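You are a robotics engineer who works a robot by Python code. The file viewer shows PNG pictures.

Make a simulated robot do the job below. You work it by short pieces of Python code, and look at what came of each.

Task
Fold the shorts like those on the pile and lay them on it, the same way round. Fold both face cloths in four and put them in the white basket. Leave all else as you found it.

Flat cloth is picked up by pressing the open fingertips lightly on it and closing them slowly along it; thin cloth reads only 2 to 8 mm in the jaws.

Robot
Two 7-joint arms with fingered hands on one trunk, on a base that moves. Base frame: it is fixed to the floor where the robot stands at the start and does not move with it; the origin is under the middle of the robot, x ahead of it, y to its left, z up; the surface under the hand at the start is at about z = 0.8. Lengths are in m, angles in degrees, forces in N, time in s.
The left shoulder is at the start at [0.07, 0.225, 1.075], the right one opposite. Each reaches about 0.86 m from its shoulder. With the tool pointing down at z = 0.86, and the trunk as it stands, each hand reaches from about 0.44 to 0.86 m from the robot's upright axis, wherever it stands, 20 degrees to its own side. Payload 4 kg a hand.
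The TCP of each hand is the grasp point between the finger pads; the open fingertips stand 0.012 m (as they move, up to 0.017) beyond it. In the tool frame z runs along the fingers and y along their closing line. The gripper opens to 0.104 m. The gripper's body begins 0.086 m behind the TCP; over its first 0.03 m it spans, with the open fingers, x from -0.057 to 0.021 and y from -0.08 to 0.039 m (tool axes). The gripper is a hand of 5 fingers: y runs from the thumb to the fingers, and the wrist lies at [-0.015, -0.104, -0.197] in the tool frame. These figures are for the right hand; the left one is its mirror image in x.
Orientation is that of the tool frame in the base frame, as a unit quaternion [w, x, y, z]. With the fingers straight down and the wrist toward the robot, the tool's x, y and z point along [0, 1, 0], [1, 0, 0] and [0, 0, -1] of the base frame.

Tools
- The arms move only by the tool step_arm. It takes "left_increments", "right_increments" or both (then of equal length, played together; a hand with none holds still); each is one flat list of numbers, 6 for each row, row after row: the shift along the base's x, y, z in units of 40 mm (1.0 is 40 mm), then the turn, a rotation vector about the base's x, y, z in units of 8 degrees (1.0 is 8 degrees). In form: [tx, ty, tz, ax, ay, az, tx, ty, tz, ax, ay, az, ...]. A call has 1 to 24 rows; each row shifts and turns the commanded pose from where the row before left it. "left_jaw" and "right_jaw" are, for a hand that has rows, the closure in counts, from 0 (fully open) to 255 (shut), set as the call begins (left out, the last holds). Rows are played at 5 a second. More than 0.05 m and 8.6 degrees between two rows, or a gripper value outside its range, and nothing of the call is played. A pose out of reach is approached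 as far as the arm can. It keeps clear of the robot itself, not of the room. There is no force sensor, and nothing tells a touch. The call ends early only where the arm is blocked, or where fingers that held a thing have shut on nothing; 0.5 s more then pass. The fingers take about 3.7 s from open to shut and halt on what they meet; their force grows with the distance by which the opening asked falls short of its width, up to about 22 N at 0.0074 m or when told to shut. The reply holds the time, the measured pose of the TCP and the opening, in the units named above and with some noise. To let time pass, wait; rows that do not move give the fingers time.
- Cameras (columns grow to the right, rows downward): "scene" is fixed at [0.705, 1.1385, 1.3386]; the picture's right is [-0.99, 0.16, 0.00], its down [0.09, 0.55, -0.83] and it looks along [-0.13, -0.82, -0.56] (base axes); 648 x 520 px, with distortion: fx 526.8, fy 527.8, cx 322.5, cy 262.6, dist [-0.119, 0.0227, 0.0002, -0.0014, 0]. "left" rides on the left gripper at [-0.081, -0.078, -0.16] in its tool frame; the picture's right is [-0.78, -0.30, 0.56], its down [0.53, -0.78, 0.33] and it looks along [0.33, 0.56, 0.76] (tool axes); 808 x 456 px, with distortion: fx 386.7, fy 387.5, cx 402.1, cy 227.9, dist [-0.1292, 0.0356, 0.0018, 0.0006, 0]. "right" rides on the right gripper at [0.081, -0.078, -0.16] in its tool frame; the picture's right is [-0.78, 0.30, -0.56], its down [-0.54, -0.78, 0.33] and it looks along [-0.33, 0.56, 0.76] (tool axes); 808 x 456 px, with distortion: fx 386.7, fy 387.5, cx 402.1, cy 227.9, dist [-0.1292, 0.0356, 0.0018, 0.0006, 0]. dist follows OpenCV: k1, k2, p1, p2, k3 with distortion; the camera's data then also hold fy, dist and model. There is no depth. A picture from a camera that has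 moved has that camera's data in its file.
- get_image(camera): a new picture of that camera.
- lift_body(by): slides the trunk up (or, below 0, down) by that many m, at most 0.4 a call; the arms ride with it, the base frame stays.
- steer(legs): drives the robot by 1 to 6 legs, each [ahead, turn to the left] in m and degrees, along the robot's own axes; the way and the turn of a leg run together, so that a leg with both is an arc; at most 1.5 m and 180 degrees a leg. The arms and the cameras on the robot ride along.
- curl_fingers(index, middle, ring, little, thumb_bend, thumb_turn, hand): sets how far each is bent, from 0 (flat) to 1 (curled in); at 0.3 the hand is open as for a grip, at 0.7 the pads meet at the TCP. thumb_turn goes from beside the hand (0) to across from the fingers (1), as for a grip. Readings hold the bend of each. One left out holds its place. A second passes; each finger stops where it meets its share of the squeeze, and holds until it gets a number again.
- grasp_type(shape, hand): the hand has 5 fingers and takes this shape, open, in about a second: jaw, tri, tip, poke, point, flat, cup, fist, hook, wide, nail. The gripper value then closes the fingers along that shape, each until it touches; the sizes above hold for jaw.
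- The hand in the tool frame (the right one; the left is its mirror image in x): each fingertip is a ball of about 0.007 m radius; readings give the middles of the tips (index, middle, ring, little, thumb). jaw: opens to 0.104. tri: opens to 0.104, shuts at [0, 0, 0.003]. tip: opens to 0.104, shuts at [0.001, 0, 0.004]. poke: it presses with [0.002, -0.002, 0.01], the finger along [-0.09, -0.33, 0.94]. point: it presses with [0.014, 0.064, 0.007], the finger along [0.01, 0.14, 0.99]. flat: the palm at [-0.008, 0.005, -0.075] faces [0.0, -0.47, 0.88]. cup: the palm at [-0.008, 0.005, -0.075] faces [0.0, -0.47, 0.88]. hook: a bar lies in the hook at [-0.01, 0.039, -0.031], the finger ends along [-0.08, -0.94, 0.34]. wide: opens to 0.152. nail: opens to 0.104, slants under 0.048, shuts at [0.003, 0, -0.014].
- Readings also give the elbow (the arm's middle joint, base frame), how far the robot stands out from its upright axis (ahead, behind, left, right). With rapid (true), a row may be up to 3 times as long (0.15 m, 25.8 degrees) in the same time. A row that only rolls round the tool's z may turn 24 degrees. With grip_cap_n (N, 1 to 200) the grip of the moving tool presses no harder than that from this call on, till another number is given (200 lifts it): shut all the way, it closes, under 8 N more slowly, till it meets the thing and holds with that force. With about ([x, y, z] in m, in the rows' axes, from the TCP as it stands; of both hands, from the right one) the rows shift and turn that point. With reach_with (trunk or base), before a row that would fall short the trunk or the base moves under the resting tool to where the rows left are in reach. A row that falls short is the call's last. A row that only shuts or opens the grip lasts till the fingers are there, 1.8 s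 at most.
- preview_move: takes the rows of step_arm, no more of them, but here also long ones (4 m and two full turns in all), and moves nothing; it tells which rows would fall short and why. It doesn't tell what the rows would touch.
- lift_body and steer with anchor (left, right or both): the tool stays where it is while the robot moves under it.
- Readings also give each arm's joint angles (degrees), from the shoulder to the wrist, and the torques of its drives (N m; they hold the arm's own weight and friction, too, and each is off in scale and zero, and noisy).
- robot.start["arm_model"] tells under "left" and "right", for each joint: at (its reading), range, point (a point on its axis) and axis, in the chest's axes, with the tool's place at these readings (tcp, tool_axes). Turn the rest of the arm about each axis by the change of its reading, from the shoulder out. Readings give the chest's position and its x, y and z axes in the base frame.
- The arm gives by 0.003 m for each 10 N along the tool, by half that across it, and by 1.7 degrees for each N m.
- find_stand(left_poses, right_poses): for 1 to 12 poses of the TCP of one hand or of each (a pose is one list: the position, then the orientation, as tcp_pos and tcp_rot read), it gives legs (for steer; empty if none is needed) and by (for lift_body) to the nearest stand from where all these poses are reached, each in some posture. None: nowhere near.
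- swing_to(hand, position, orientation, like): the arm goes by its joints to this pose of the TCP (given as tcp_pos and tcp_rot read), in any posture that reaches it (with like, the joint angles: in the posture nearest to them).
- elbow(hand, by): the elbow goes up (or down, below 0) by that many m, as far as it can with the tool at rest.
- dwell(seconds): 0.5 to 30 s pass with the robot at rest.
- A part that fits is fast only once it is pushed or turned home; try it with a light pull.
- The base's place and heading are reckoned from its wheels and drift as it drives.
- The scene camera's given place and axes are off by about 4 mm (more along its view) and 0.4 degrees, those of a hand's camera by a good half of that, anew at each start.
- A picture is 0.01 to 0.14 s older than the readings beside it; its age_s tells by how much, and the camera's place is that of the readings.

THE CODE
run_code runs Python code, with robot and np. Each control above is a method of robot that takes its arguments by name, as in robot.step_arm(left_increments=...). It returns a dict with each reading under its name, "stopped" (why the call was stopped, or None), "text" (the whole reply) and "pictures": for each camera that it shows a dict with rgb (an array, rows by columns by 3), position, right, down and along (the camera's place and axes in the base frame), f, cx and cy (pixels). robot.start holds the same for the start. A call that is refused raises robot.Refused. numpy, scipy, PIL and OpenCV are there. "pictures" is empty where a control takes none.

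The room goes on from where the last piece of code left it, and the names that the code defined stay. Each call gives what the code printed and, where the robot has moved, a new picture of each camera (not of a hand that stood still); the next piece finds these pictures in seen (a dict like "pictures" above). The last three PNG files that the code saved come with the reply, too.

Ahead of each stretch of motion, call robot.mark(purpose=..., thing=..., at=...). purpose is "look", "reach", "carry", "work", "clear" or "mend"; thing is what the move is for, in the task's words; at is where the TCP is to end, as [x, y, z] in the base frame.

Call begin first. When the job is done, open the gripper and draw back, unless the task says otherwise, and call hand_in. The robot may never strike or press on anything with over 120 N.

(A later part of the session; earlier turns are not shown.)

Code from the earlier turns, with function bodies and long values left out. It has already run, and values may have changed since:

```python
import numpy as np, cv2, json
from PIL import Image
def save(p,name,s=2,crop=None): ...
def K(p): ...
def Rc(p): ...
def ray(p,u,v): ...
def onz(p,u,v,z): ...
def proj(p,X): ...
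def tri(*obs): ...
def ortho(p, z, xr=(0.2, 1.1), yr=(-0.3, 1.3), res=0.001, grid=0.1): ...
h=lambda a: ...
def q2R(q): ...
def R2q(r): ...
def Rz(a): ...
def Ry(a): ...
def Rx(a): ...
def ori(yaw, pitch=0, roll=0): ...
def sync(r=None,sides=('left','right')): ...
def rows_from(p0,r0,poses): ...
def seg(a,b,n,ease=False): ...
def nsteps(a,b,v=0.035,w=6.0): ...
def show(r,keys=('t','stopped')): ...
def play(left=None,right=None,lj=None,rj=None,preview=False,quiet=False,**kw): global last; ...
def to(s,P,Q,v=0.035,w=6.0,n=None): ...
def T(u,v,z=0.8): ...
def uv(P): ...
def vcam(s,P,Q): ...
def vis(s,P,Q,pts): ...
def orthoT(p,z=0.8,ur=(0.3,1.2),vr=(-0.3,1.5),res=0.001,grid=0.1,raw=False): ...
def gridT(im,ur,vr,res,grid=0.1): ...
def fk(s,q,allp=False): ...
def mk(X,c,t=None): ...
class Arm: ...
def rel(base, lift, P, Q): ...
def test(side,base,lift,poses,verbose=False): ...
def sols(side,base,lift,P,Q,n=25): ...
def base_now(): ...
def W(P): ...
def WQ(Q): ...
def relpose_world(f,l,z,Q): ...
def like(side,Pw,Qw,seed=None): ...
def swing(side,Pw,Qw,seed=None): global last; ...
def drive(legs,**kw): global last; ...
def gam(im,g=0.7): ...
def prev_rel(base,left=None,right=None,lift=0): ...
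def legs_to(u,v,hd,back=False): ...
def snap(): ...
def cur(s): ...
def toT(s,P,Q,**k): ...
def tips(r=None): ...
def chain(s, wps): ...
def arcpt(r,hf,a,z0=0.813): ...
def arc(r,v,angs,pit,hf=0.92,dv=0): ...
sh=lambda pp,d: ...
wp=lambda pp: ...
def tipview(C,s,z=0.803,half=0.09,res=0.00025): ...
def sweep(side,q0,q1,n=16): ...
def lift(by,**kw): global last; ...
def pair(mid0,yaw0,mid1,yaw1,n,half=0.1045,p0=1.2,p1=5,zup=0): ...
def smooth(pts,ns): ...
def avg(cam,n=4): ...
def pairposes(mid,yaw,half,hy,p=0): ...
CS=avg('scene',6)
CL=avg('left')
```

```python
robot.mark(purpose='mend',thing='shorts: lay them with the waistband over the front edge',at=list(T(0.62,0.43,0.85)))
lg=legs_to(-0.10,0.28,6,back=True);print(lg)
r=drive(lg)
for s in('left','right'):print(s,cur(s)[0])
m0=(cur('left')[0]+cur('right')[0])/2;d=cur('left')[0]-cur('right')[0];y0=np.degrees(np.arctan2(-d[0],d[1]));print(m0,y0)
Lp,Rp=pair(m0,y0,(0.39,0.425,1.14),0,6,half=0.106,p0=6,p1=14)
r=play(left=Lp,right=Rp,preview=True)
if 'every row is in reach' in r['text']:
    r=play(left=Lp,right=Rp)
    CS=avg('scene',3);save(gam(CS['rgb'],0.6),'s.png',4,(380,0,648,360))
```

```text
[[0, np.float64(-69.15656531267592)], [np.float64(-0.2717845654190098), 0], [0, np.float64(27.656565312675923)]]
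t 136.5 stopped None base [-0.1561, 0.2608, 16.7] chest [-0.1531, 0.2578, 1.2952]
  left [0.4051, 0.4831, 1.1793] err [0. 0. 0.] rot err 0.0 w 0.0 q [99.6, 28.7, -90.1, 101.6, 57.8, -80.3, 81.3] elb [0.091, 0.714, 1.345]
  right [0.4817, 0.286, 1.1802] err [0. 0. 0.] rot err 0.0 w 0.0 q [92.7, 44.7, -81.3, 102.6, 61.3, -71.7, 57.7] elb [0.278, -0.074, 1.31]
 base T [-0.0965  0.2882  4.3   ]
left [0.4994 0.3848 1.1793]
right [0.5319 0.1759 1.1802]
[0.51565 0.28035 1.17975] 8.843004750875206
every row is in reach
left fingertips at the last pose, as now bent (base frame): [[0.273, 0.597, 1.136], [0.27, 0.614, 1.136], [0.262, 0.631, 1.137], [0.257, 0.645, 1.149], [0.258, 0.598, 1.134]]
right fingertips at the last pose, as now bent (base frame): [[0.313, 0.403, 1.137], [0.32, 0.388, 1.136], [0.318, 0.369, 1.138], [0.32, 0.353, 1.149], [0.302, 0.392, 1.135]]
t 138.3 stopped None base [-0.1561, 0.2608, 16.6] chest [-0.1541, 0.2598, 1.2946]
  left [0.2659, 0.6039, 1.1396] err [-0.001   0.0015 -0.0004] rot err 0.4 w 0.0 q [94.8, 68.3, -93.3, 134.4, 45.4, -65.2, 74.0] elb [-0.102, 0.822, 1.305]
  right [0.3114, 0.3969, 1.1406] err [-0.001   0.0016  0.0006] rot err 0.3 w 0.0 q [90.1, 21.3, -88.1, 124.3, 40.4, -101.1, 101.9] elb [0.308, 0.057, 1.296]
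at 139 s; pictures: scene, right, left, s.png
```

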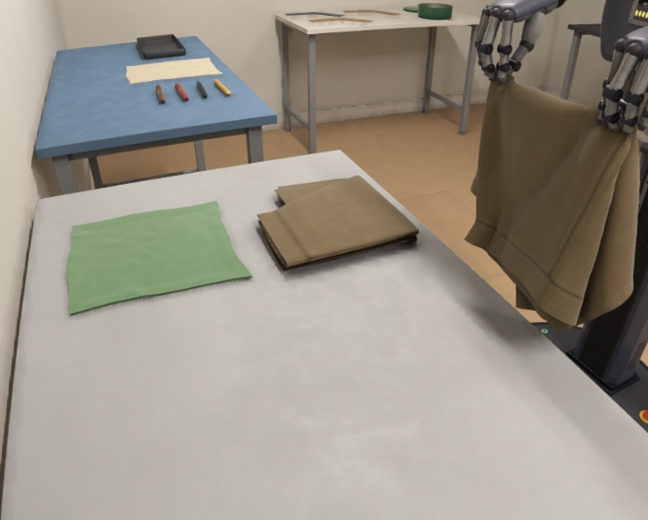

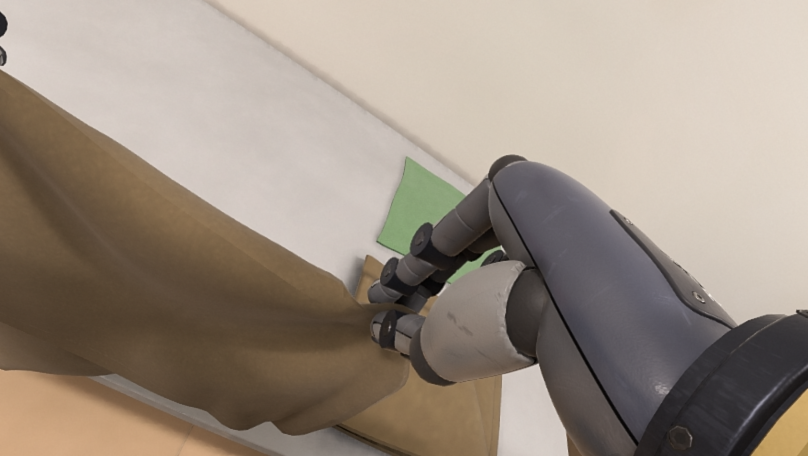

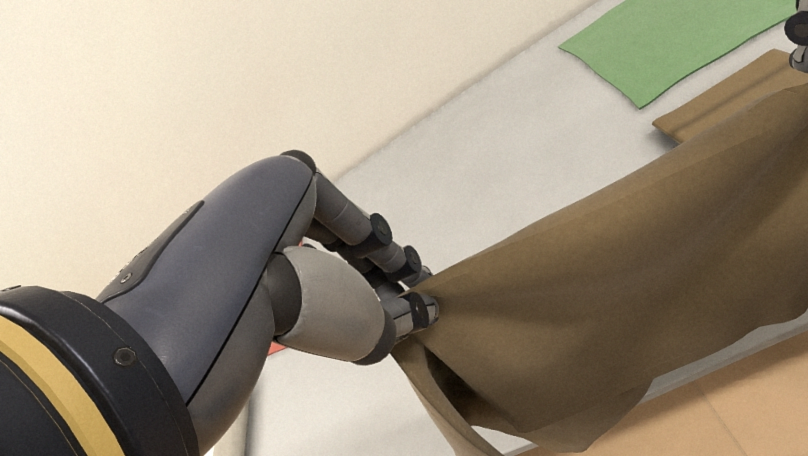

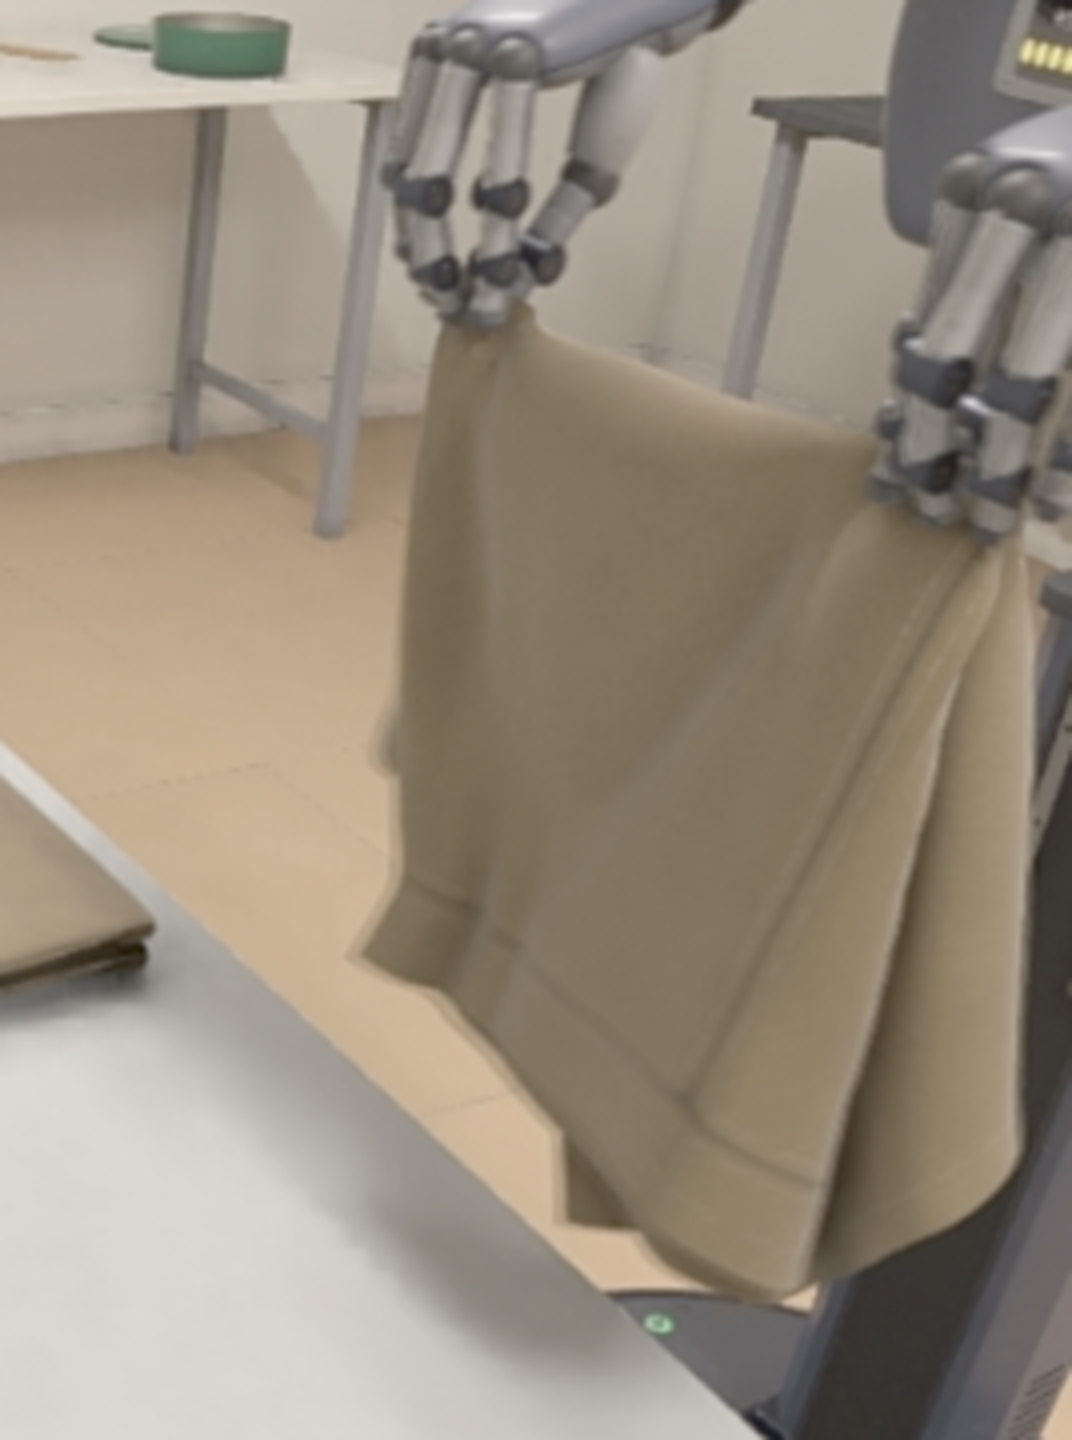

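```python
pp=smooth([(0.39,1.14,14),(0.345,1.095,14),(0.35,1.03,14),(0.392,1.015,13),(0.49,0.925,12),(0.585,0.835,12)],[2,3,2,5,6])
Lp=[(W((u,0.531,z)),WQ(ori(0,p,-4))) for u,z,p in pp];Rp=[(W((u,0.319,z)),WQ(ori(0,p,4))) for u,z,p in pp]
r=play(left=Lp,right=Rp,preview=True)
if 'every row is in reach' in r['text']:
    r=play(left=Lp,right=Rp)
    C=snap();save(gam(C['scene']['rgb'],0.6),'s.png',4.5,(340,150,648,430))
```

```text
every row is in reach
left fingertips at the last pose, as now bent (base frame): [[0.463, 0.639, 0.831], [0.46, 0.656, 0.831], [0.452, 0.673, 0.832], [0.448, 0.687, 0.844], [0.448, 0.64, 0.829]]
right fingertips at the last pose, as now bent (base frame): [[0.504, 0.445, 0.832], [0.51, 0.43, 0.831], [0.508, 0.411, 0.833], [0.51, 0.395, 0.844], [0.492, 0.434, 0.83]]
t 146.4 stopped None base [-0.1561, 0.2608, 16.6] chest [-0.1537, 0.2592, 1.2952]
  left [0.4571, 0.6449, 0.8352] err [-0.0002  0.0007  0.0002] rot err 0.2 w 0.0 q [65.7, 31.0, -102.9, 63.4, 20.8, -24.7, 82.7] elb [0.059, 0.717, 1.17]
  right [0.502, 0.4377, 0.8357] err [-0.0009  0.0005  0.0007] rot err 0.2 w 0.0 q [66.2, 7.6, -106.6, 57.8, 19.5, -47.3, 98.7] elb [0.272, 0.126, 1.157]
at 147 s; pictures: scene, right, left, s.png
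```

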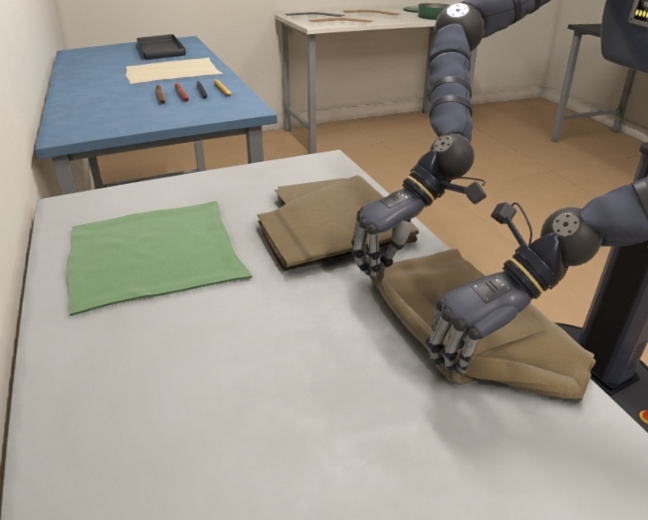

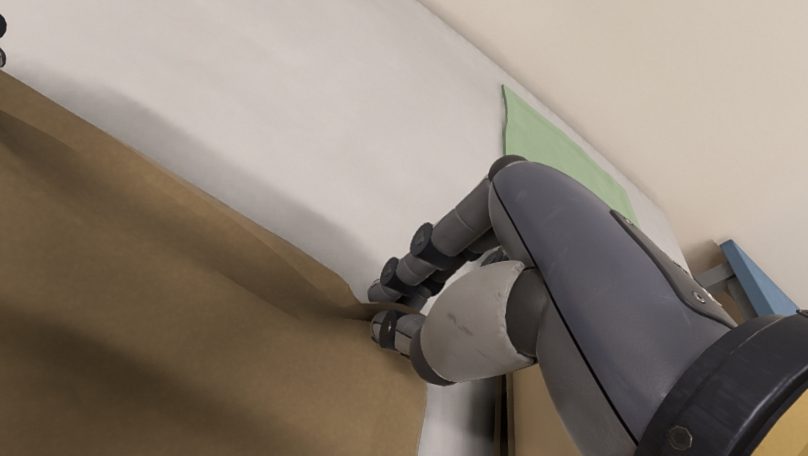

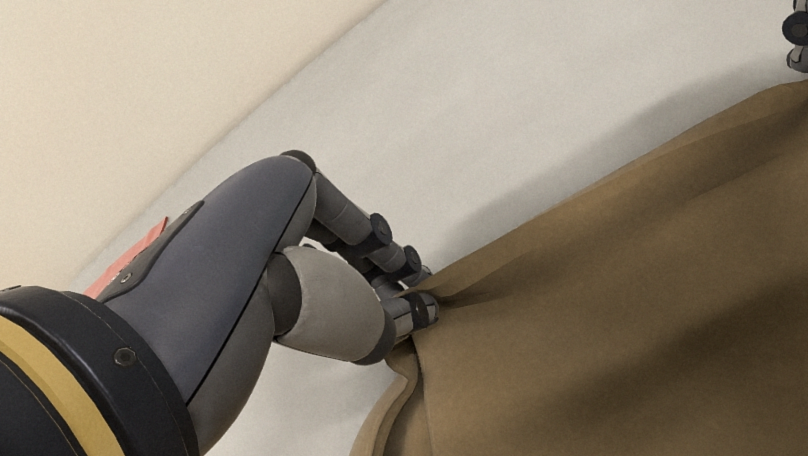

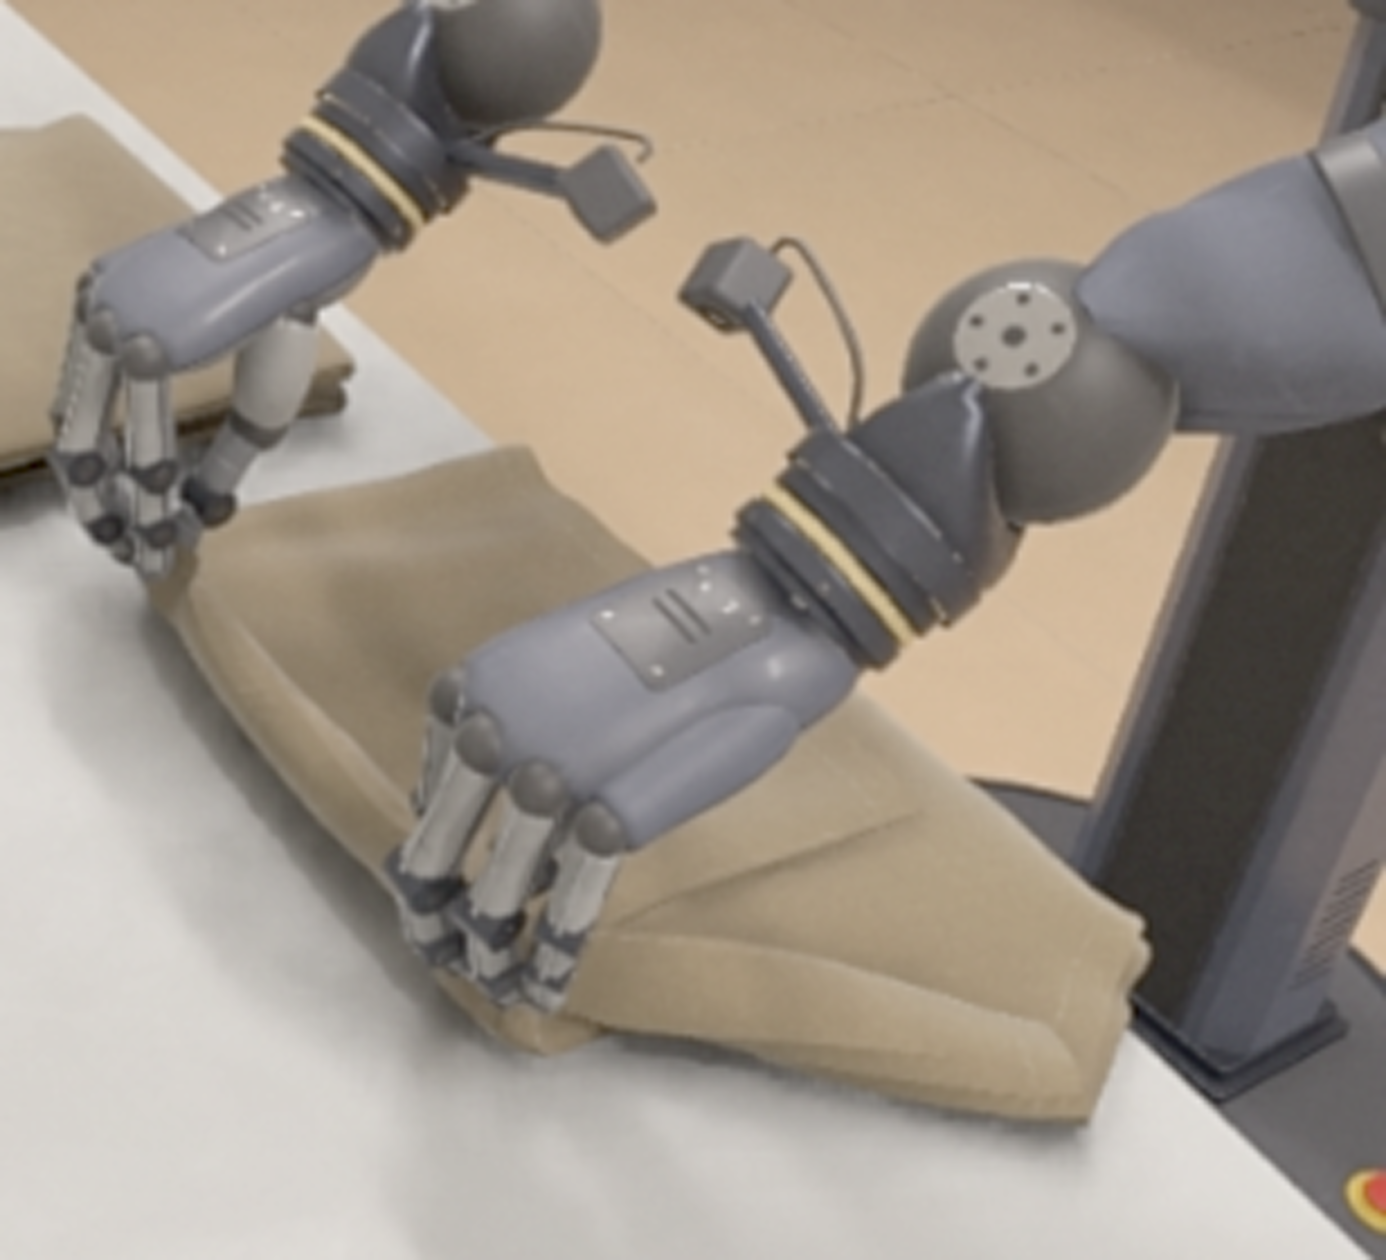

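```python
robot.mark(purpose='mend',thing='shorts: grip both waistband layers at the table edge',at=list(T(0.29,0.47,0.86)))
QL,QR=ori(-15,42),ori(15,42)
Lp=chain('left',[((0.585,0.531,0.838),ori(0,12,-4),3),((0.58,0.535,0.90),ori(-2,15,-4),3),((0.40,0.57,0.91),ori(-10,32,-1),6),((0.29,0.585,0.85),QL,4)])
Rp=chain('right',[((0.585,0.319,0.838),ori(0,12,4),3),((0.58,0.322,0.90),ori(2,15,4),3),((0.40,0.345,0.91),ori(10,32,1),6),((0.29,0.36,0.85),QR,4)])
r=play(left=Lp,right=Rp,preview=True)
if 'every row is in reach' in r['text']:
    r=play(left=Lp,right=Rp,lj=130,rj=130)
    C=snap();save(gam(C['left']['rgb'],0.6),'l.png',2);save(gam(C['right']['rgb'],0.6),'r.png',2)
```

```text
every row is in reach
left fingertips at the last pose, as now bent (base frame): [[0.164, 0.628, 0.849], [0.163, 0.645, 0.849], [0.159, 0.663, 0.849], [0.152, 0.677, 0.86], [0.151, 0.632, 0.84]]
right fingertips at the last pose, as now bent (base frame): [[0.207, 0.422, 0.85], [0.216, 0.409, 0.85], [0.218, 0.39, 0.851], [0.219, 0.373, 0.86], [0.201, 0.41, 0.841]]
t 150.7 stopped None base [-0.1561, 0.2608, 16.6] chest [-0.1529, 0.2593, 1.2945]
  left [0.1567, 0.6348, 0.8498] err [-0.0009  0.0012 -0.0002] rot err 0.0 w 0.051 q [23.4, 69.2, -92.9, 106.6, -85.7, -53.8, 143.2] elb [-0.187, 0.799, 1.17]
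  right [0.2058, 0.4154, 0.8503] err [-0.0001  0.0015  0.0003] rot err 0.4 w 0.051 q [40.7, 13.0, -117.6, 99.9, -45.1, -95.1, 110.3] elb [0.191, 0.068, 1.042]
at 151 s; pictures: scene, right, left, l.png, r.png
```

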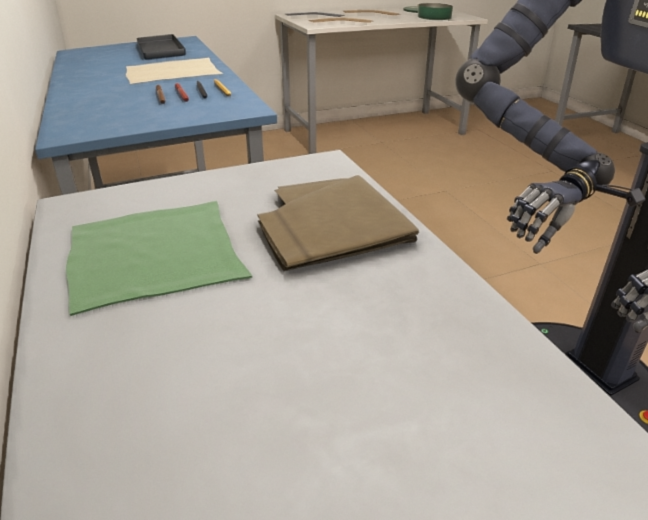

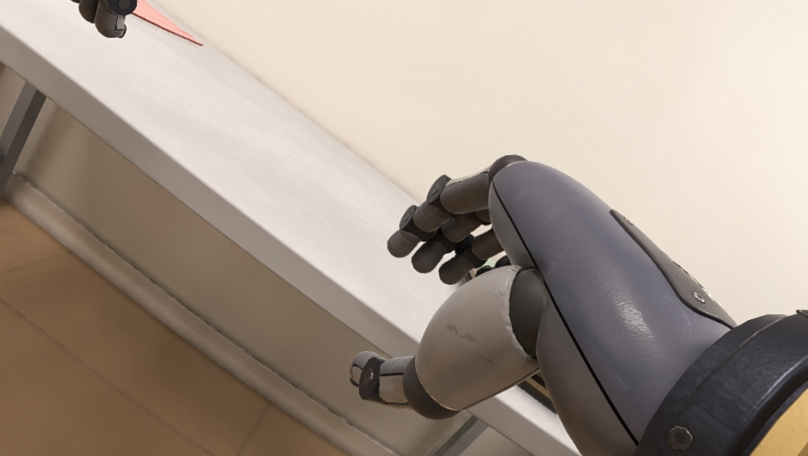

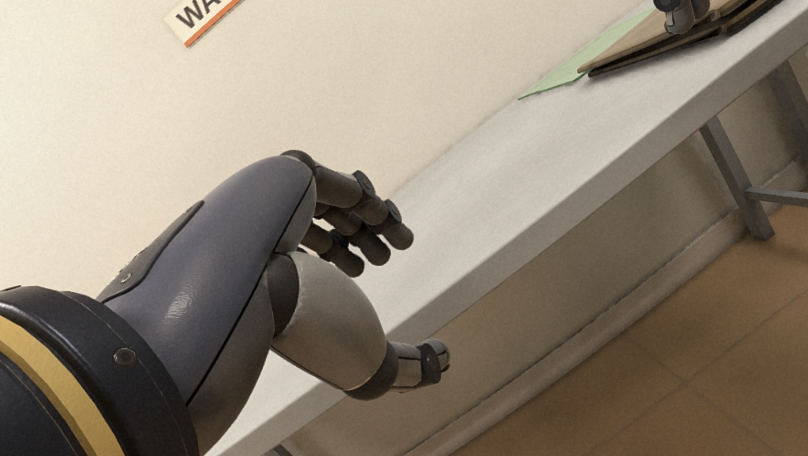

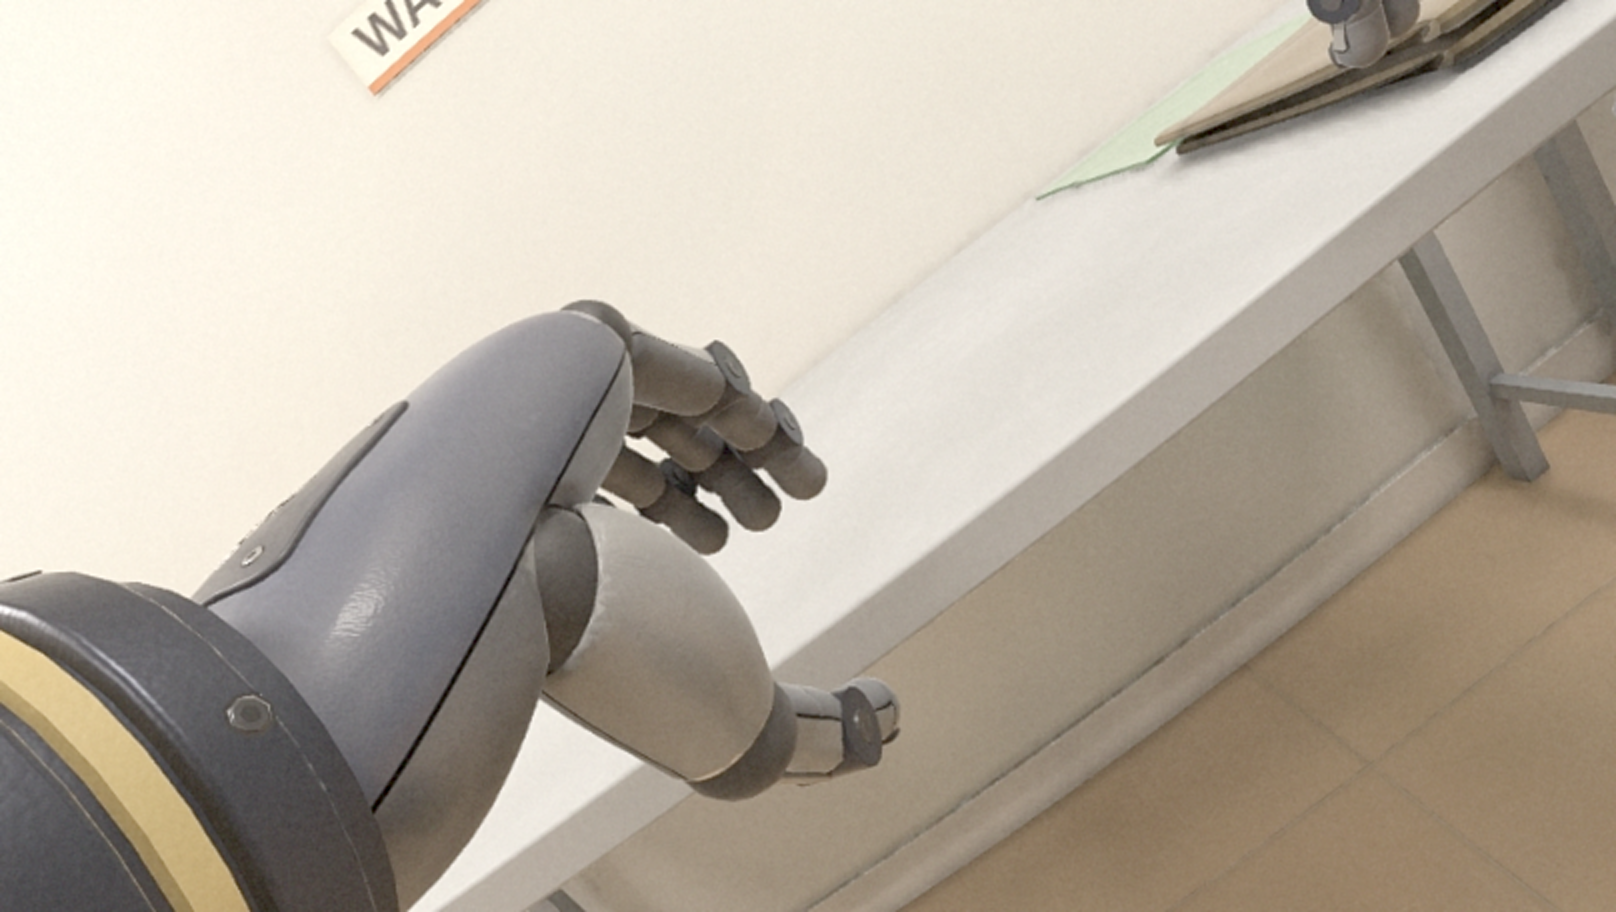

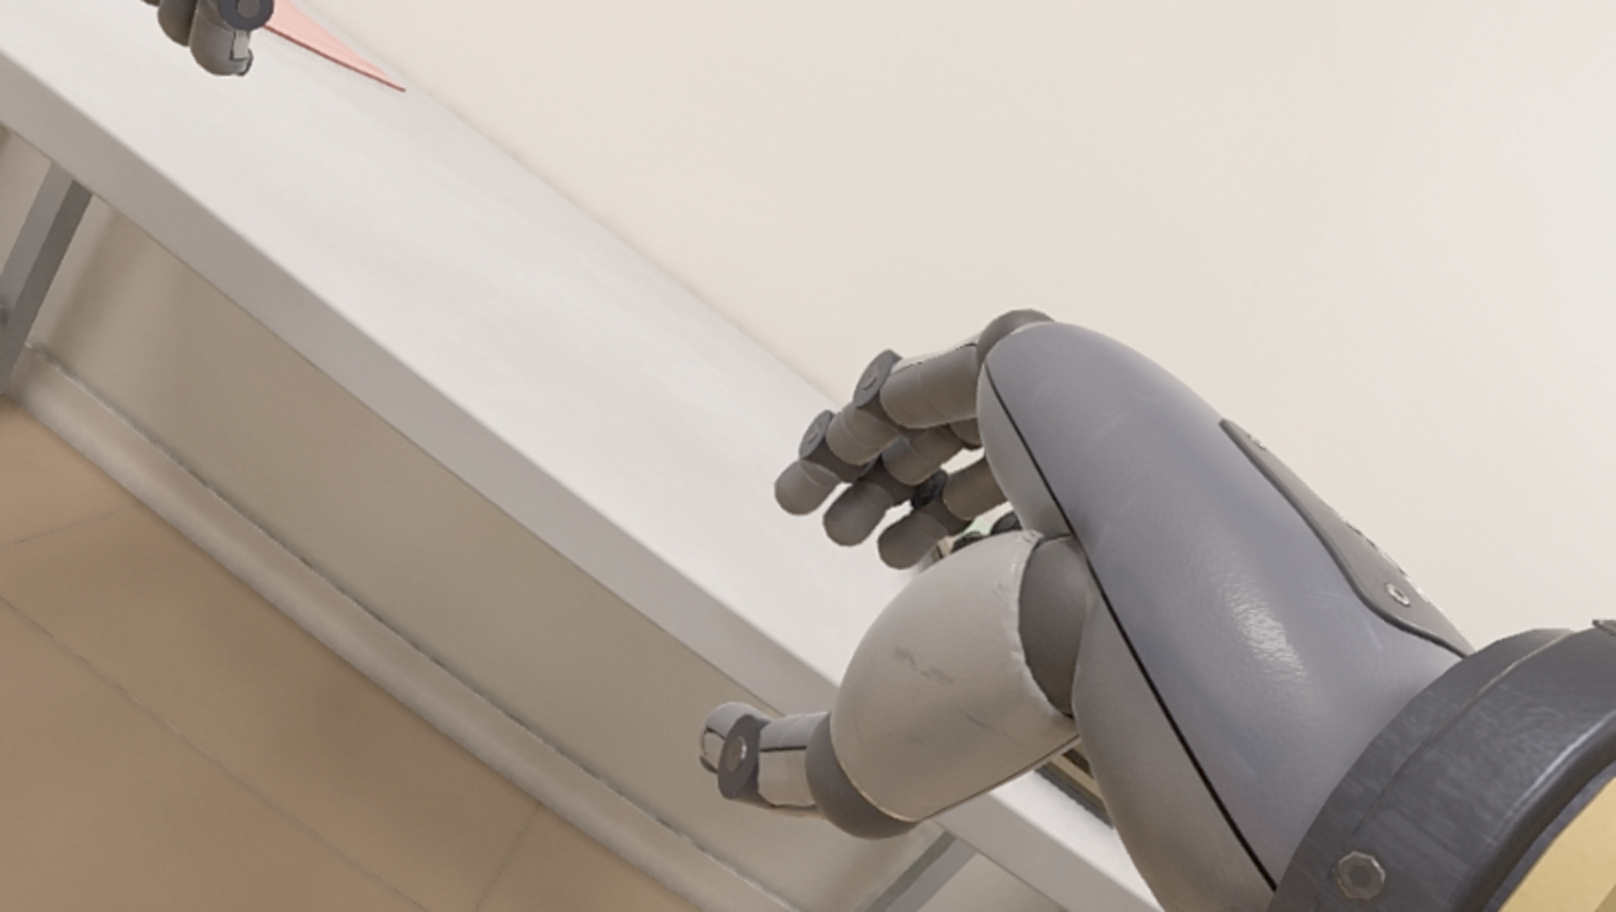

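```python
pts=np.array([T(u,v,0.01) for u in np.arange(0.15,0.6,0.03) for v in np.arange(0.2,0.8,0.03)])
for s,P in(('left',(0.29,0.62,0.86)),('right',(0.29,0.30,0.86))):
    o=[]
    for yaw in(-40,-20,0,20,40):
        for p in(0,-10,-20,-30):
            o.append((float(vis(s,W(P),WQ(ori(yaw,p)),pts).mean().round(2)),yaw,p))
    o.sort(reverse=True);print(s,o[:10])
```

```text
left [(1.0, 40, -10), (1.0, 40, -20), (1.0, 40, -30), (1.0, 20, -20), (1.0, 20, -30), (1.0, 0, -10), (1.0, 0, -20), (1.0, 0, -30), (1.0, -20, -10), (1.0, -20, -20)]
right [(1.0, 40, 0), (1.0, 40, -10), (1.0, 40, -20), (1.0, 20, -10), (1.0, 20, -20), (1.0, 0, -20), (1.0, -20, -20), (1.0, -20, -30), (1.0, -40, -20), (1.0, -40, -30)]
at 151 s; pictures: none, as the robot has not moved
```

```python
robot.mark(purpose='mend',thing='shorts: find them on the floor and pick them up',at=list(T(0.29,0.45,0.86)))
Lp=toT('left',(0.29,0.62,0.86),ori(0,-12),n=9);Rp=toT('right',(0.29,0.31,0.86),ori(10,-12),n=9)
r=play(left=Lp,right=Rp,preview=True)
if 'every row is in reach' in r['text']:
    r=play(left=Lp,right=Rp)
    C=snap()
    ur,vr=(0.0,0.8),(0.0,0.9)
    Image.fromarray(np.hstack([gam(orthoT(C[c],0.02,ur,vr,0.001,0.1),0.6) for c in('left','right')])).save('o.png')
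```

```text
every row is in reach
left fingertips at the last pose, as now bent (base frame): [[0.181, 0.67, 0.849], [0.177, 0.687, 0.849], [0.175, 0.704, 0.853], [0.177, 0.718, 0.864], [0.117, 0.662, 0.864]]
right fingertips at the last pose, as now bent (base frame): [[0.243, 0.384, 0.85], [0.249, 0.368, 0.85], [0.256, 0.353, 0.854], [0.266, 0.34, 0.865], [0.186, 0.354, 0.865]]
t 153.5 stopped None base [-0.1561, 0.2608, 16.6] chest [-0.1537, 0.2593, 1.2952]
  left [0.1497, 0.6693, 0.86] err [-0.0004  0.0015  0.    ] rot err 0.4 w 0.051 q [57.5, 71.6, -97.0, 117.1, 35.2, -48.1, 64.1] elb [-0.141, 0.818, 1.227]
  right [0.2162, 0.3662, 0.861] err [-0.0005  0.0012  0.001 ] rot err 0.4 w 0.051 q [51.1, 22.8, -92.0, 112.0, 25.2, -85.8, 86.3] elb [0.241, 0.028, 1.099]
at 154 s; pictures: scene, right, left, o.png
```

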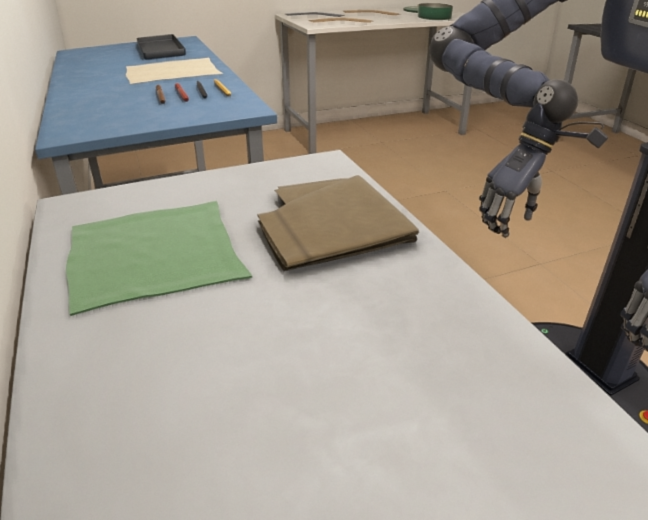

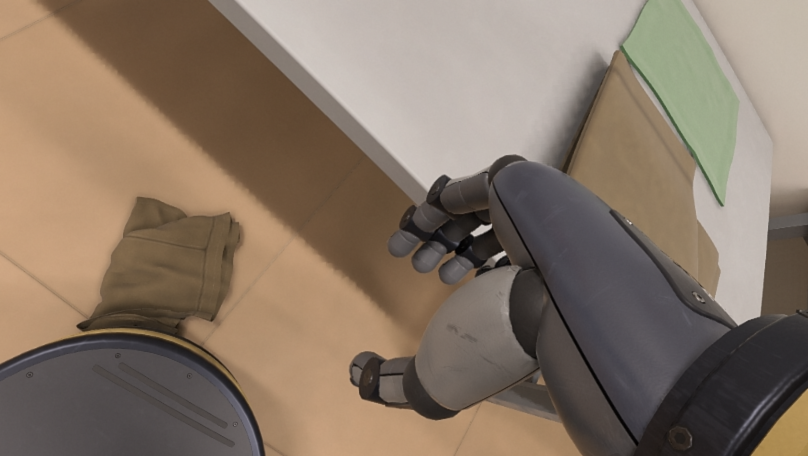

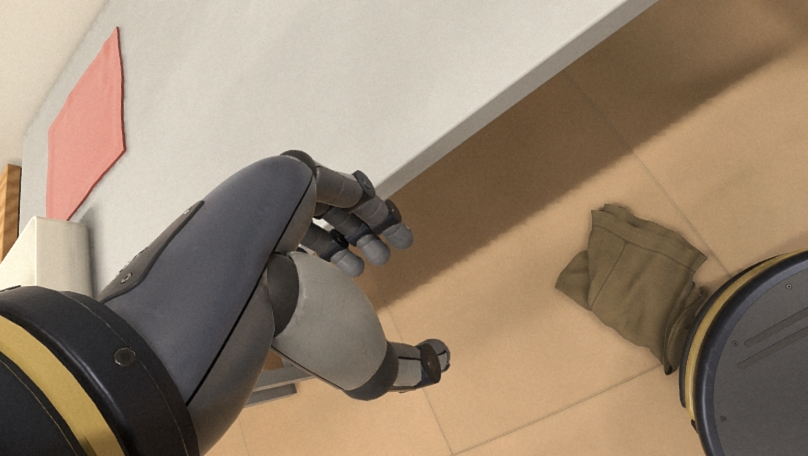

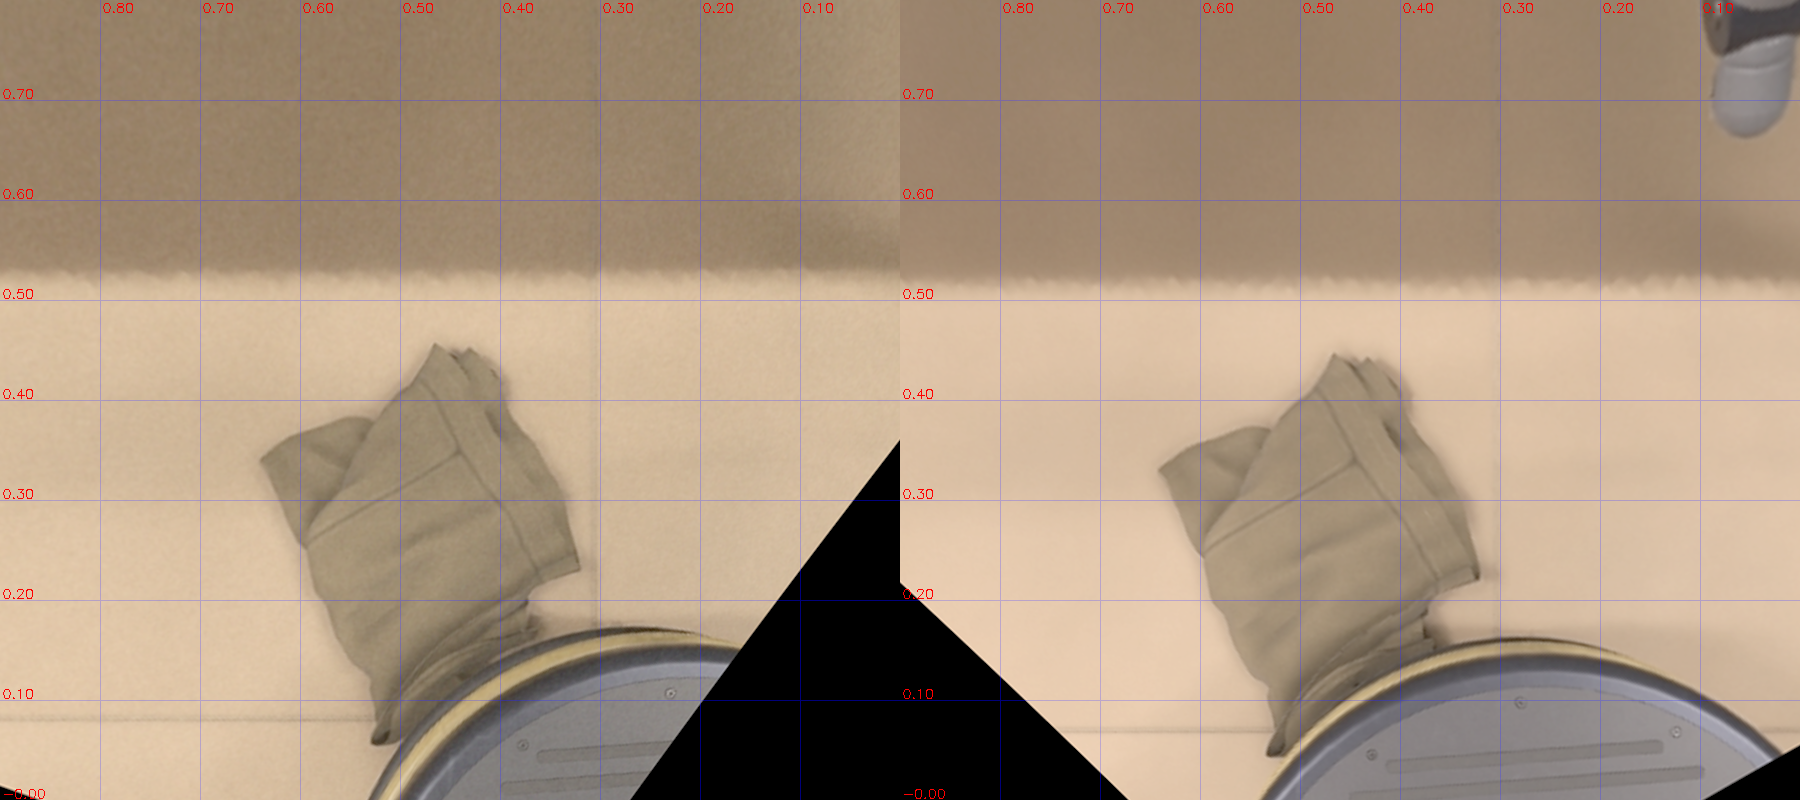

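```python
r=drive([[-0.22,0]])
r=lift(-0.38)
C=snap()
ur,vr=(0.0,0.55),(0.22,0.75)
Image.fromarray(np.hstack([gam(orthoT(C[c],0.02,ur,vr,0.0006,0.05),0.7) for c in('left','right')])).save('o.png')
```

```text
t 155.4 stopped None base [-0.3668, 0.1958, 17.0] chest [-0.366, 0.1941, 1.2952]
  left [-0.0645, 0.6054, 0.8589] err [0. 0. 0.] rot err 0.0 w 0.051 q [57.6, 71.5, -97.0, 116.9, 35.9, -48.1, 63.6] elb [-0.357, 0.752, 1.227]
  right [0.0026, 0.3021, 0.8601] err [0. 0. 0.] rot err 0.0 w 0.051 q [51.1, 22.8, -92.0, 112.0, 25.2, -85.9, 86.3] elb [0.028, -0.036, 1.099]
 base T [-0.3162  0.27    4.6   ]
t 160.5 stopped None base [-0.3667, 0.1958, 17.0] chest [-0.368, 0.1933, 0.9151]
  left [-0.0655, 0.6051, 0.4801] err [0. 0. 0.] rot err 0.0 w 0.051 q [57.3, 71.5, -96.5, 116.9, 36.0, -48.2, 63.3] elb [-0.357, 0.752, 0.847]
  right [0.0018, 0.3018, 0.4814] err [0. 0. 0.] rot err 0.0 w 0.051 q [51.1, 22.8, -91.8, 112.0, 25.2, -85.9, 86.2] elb [0.028, -0.037, 0.719]
at 161 s; pictures: scene, right, left, o.png
```

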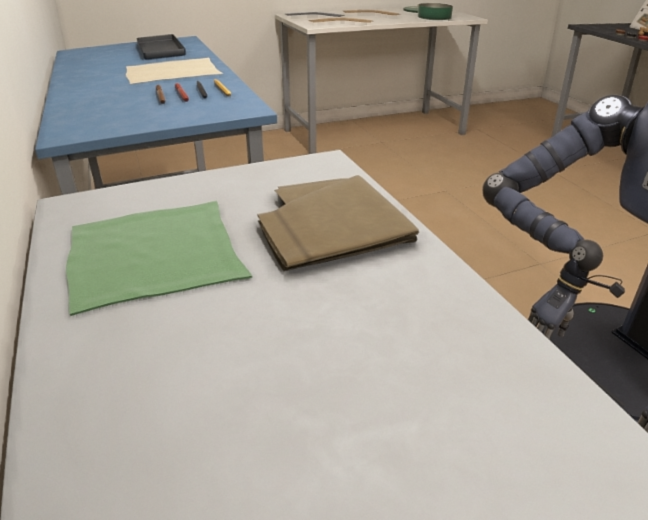

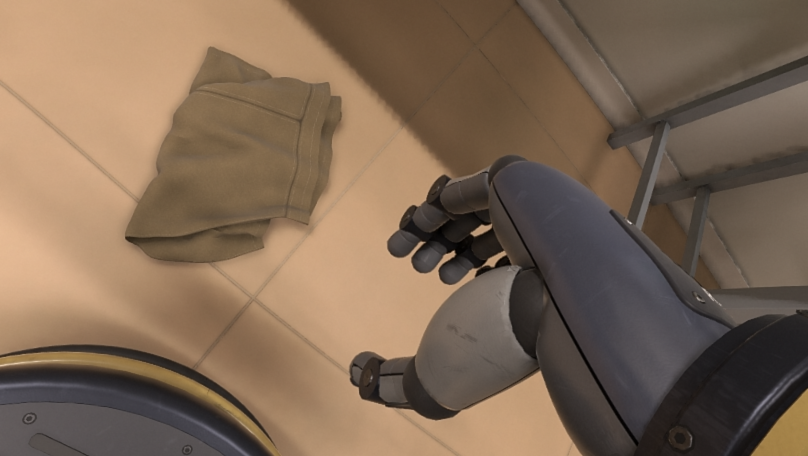

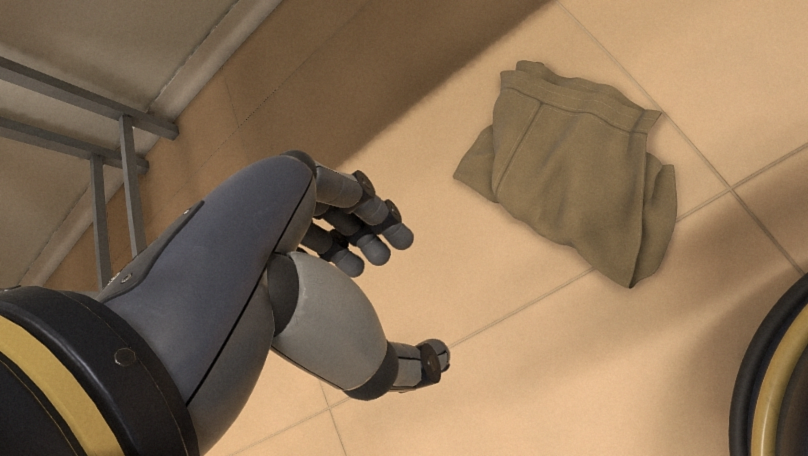

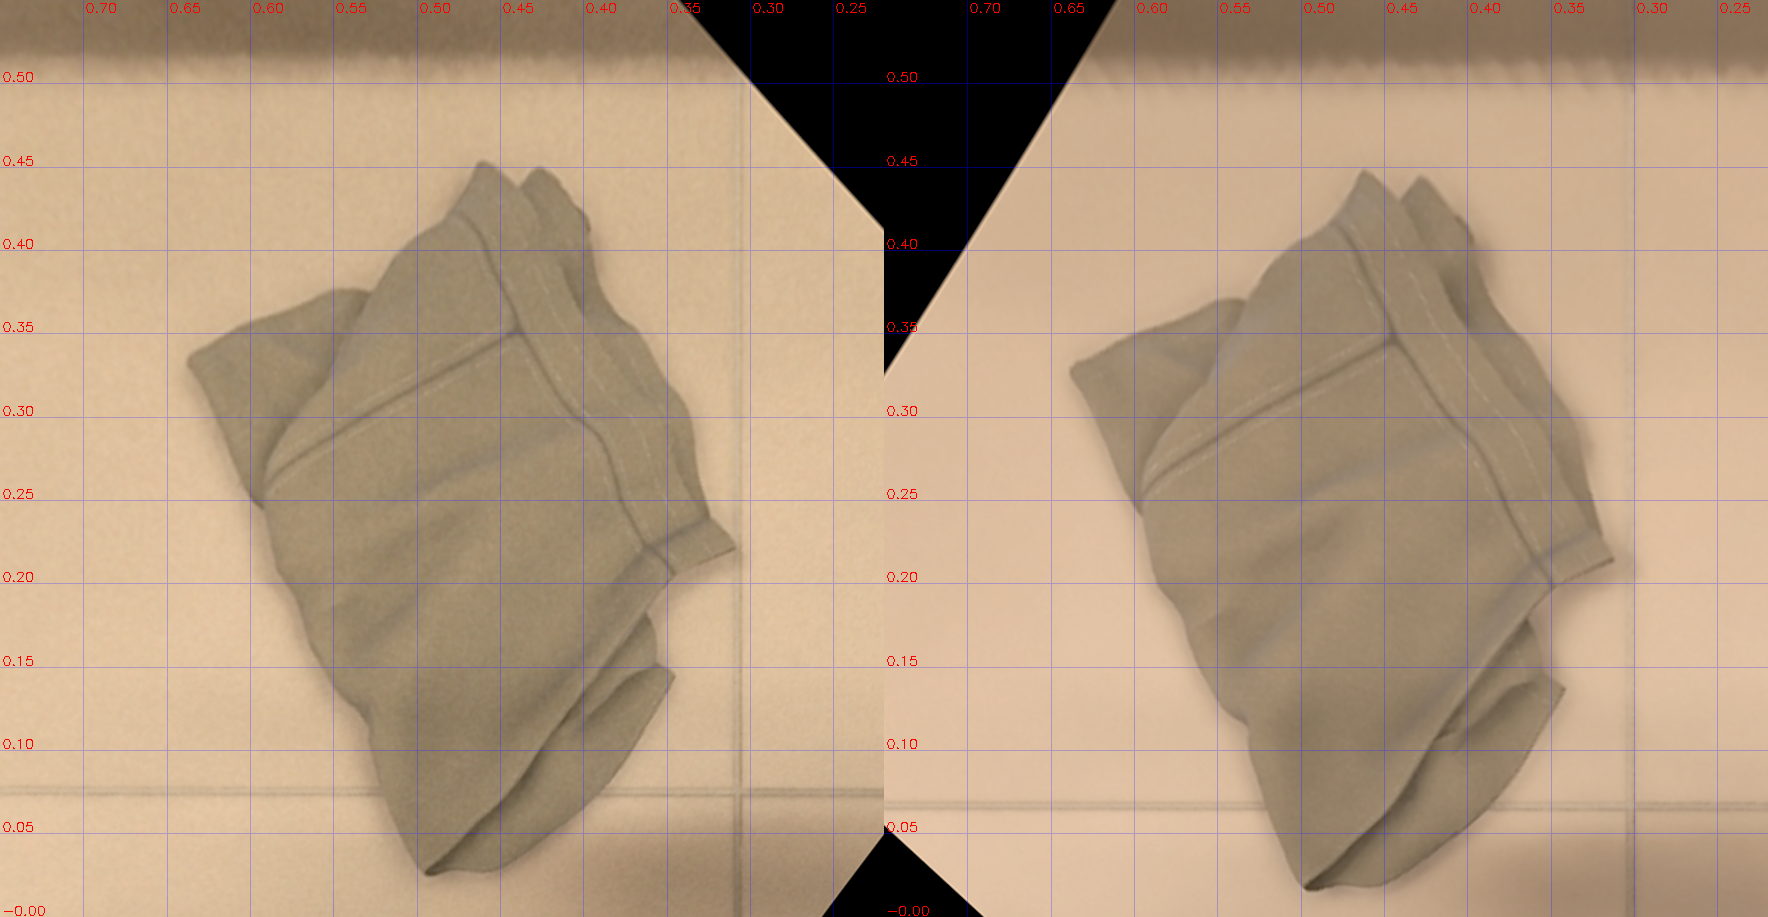

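```python
for n,a,b in(('corner',(661,112),(309,225)),('band end',(646,133),(286,218)),('seam',(541,101),(301,120)),('floor',(731,188),(254,299)),('tip',(632,288),(125,238))):
    X,e=tri((C['left'],*a),(C['right'],*b));print(n,uv(X),e)
CL,CR=avg('left',4),avg('right',4)
a=cv2.resize(gam(CL['rgb'],0.7)[40:300,440:700],None,fx=3.5,fy=3.5,interpolation=cv2.INTER_CUBIC);b=cv2.resize(gam(CR['rgb'],0.7)[30:290,110:370],None,fx=3.5,fy=3.5,interpolation=cv2.INTER_CUBIC)
Image.fromarray(np.hstack([a,b])).save('o.png')
b_=base_now()
for lf in(-0.42,-0.48,-0.54):
    print(lf,test('left',b_,lf,[((0.23,0.345,0.012),ori(25)),((0.25,0.45,0.12),ori(15)),((0.25,0.62,0.1),ori(0))]),test('right',b_,lf,[((0.28,0.33,0.012),ori(20)),((0.38,0.4,0.012),ori(20))]))
```

```text
corner [0.2187 0.3096 0.0195] [0.0031, 0.0031]
band end [0.2023 0.3458 0.0198] [0.0045, 0.0045]
seam [0.3411 0.4416 0.0408] [0.0028, 0.0028]
floor [ 0.0726  0.2962 -0.0088] [0.0042, 0.0042]
tip [0.0198 0.4929 0.0373] [0.0038, 0.0038]
-0.42 18.8 -115.4
-0.48 27.6 -96.2
-0.54 32.7 -51.8
at 161 s; pictures: o.png
```

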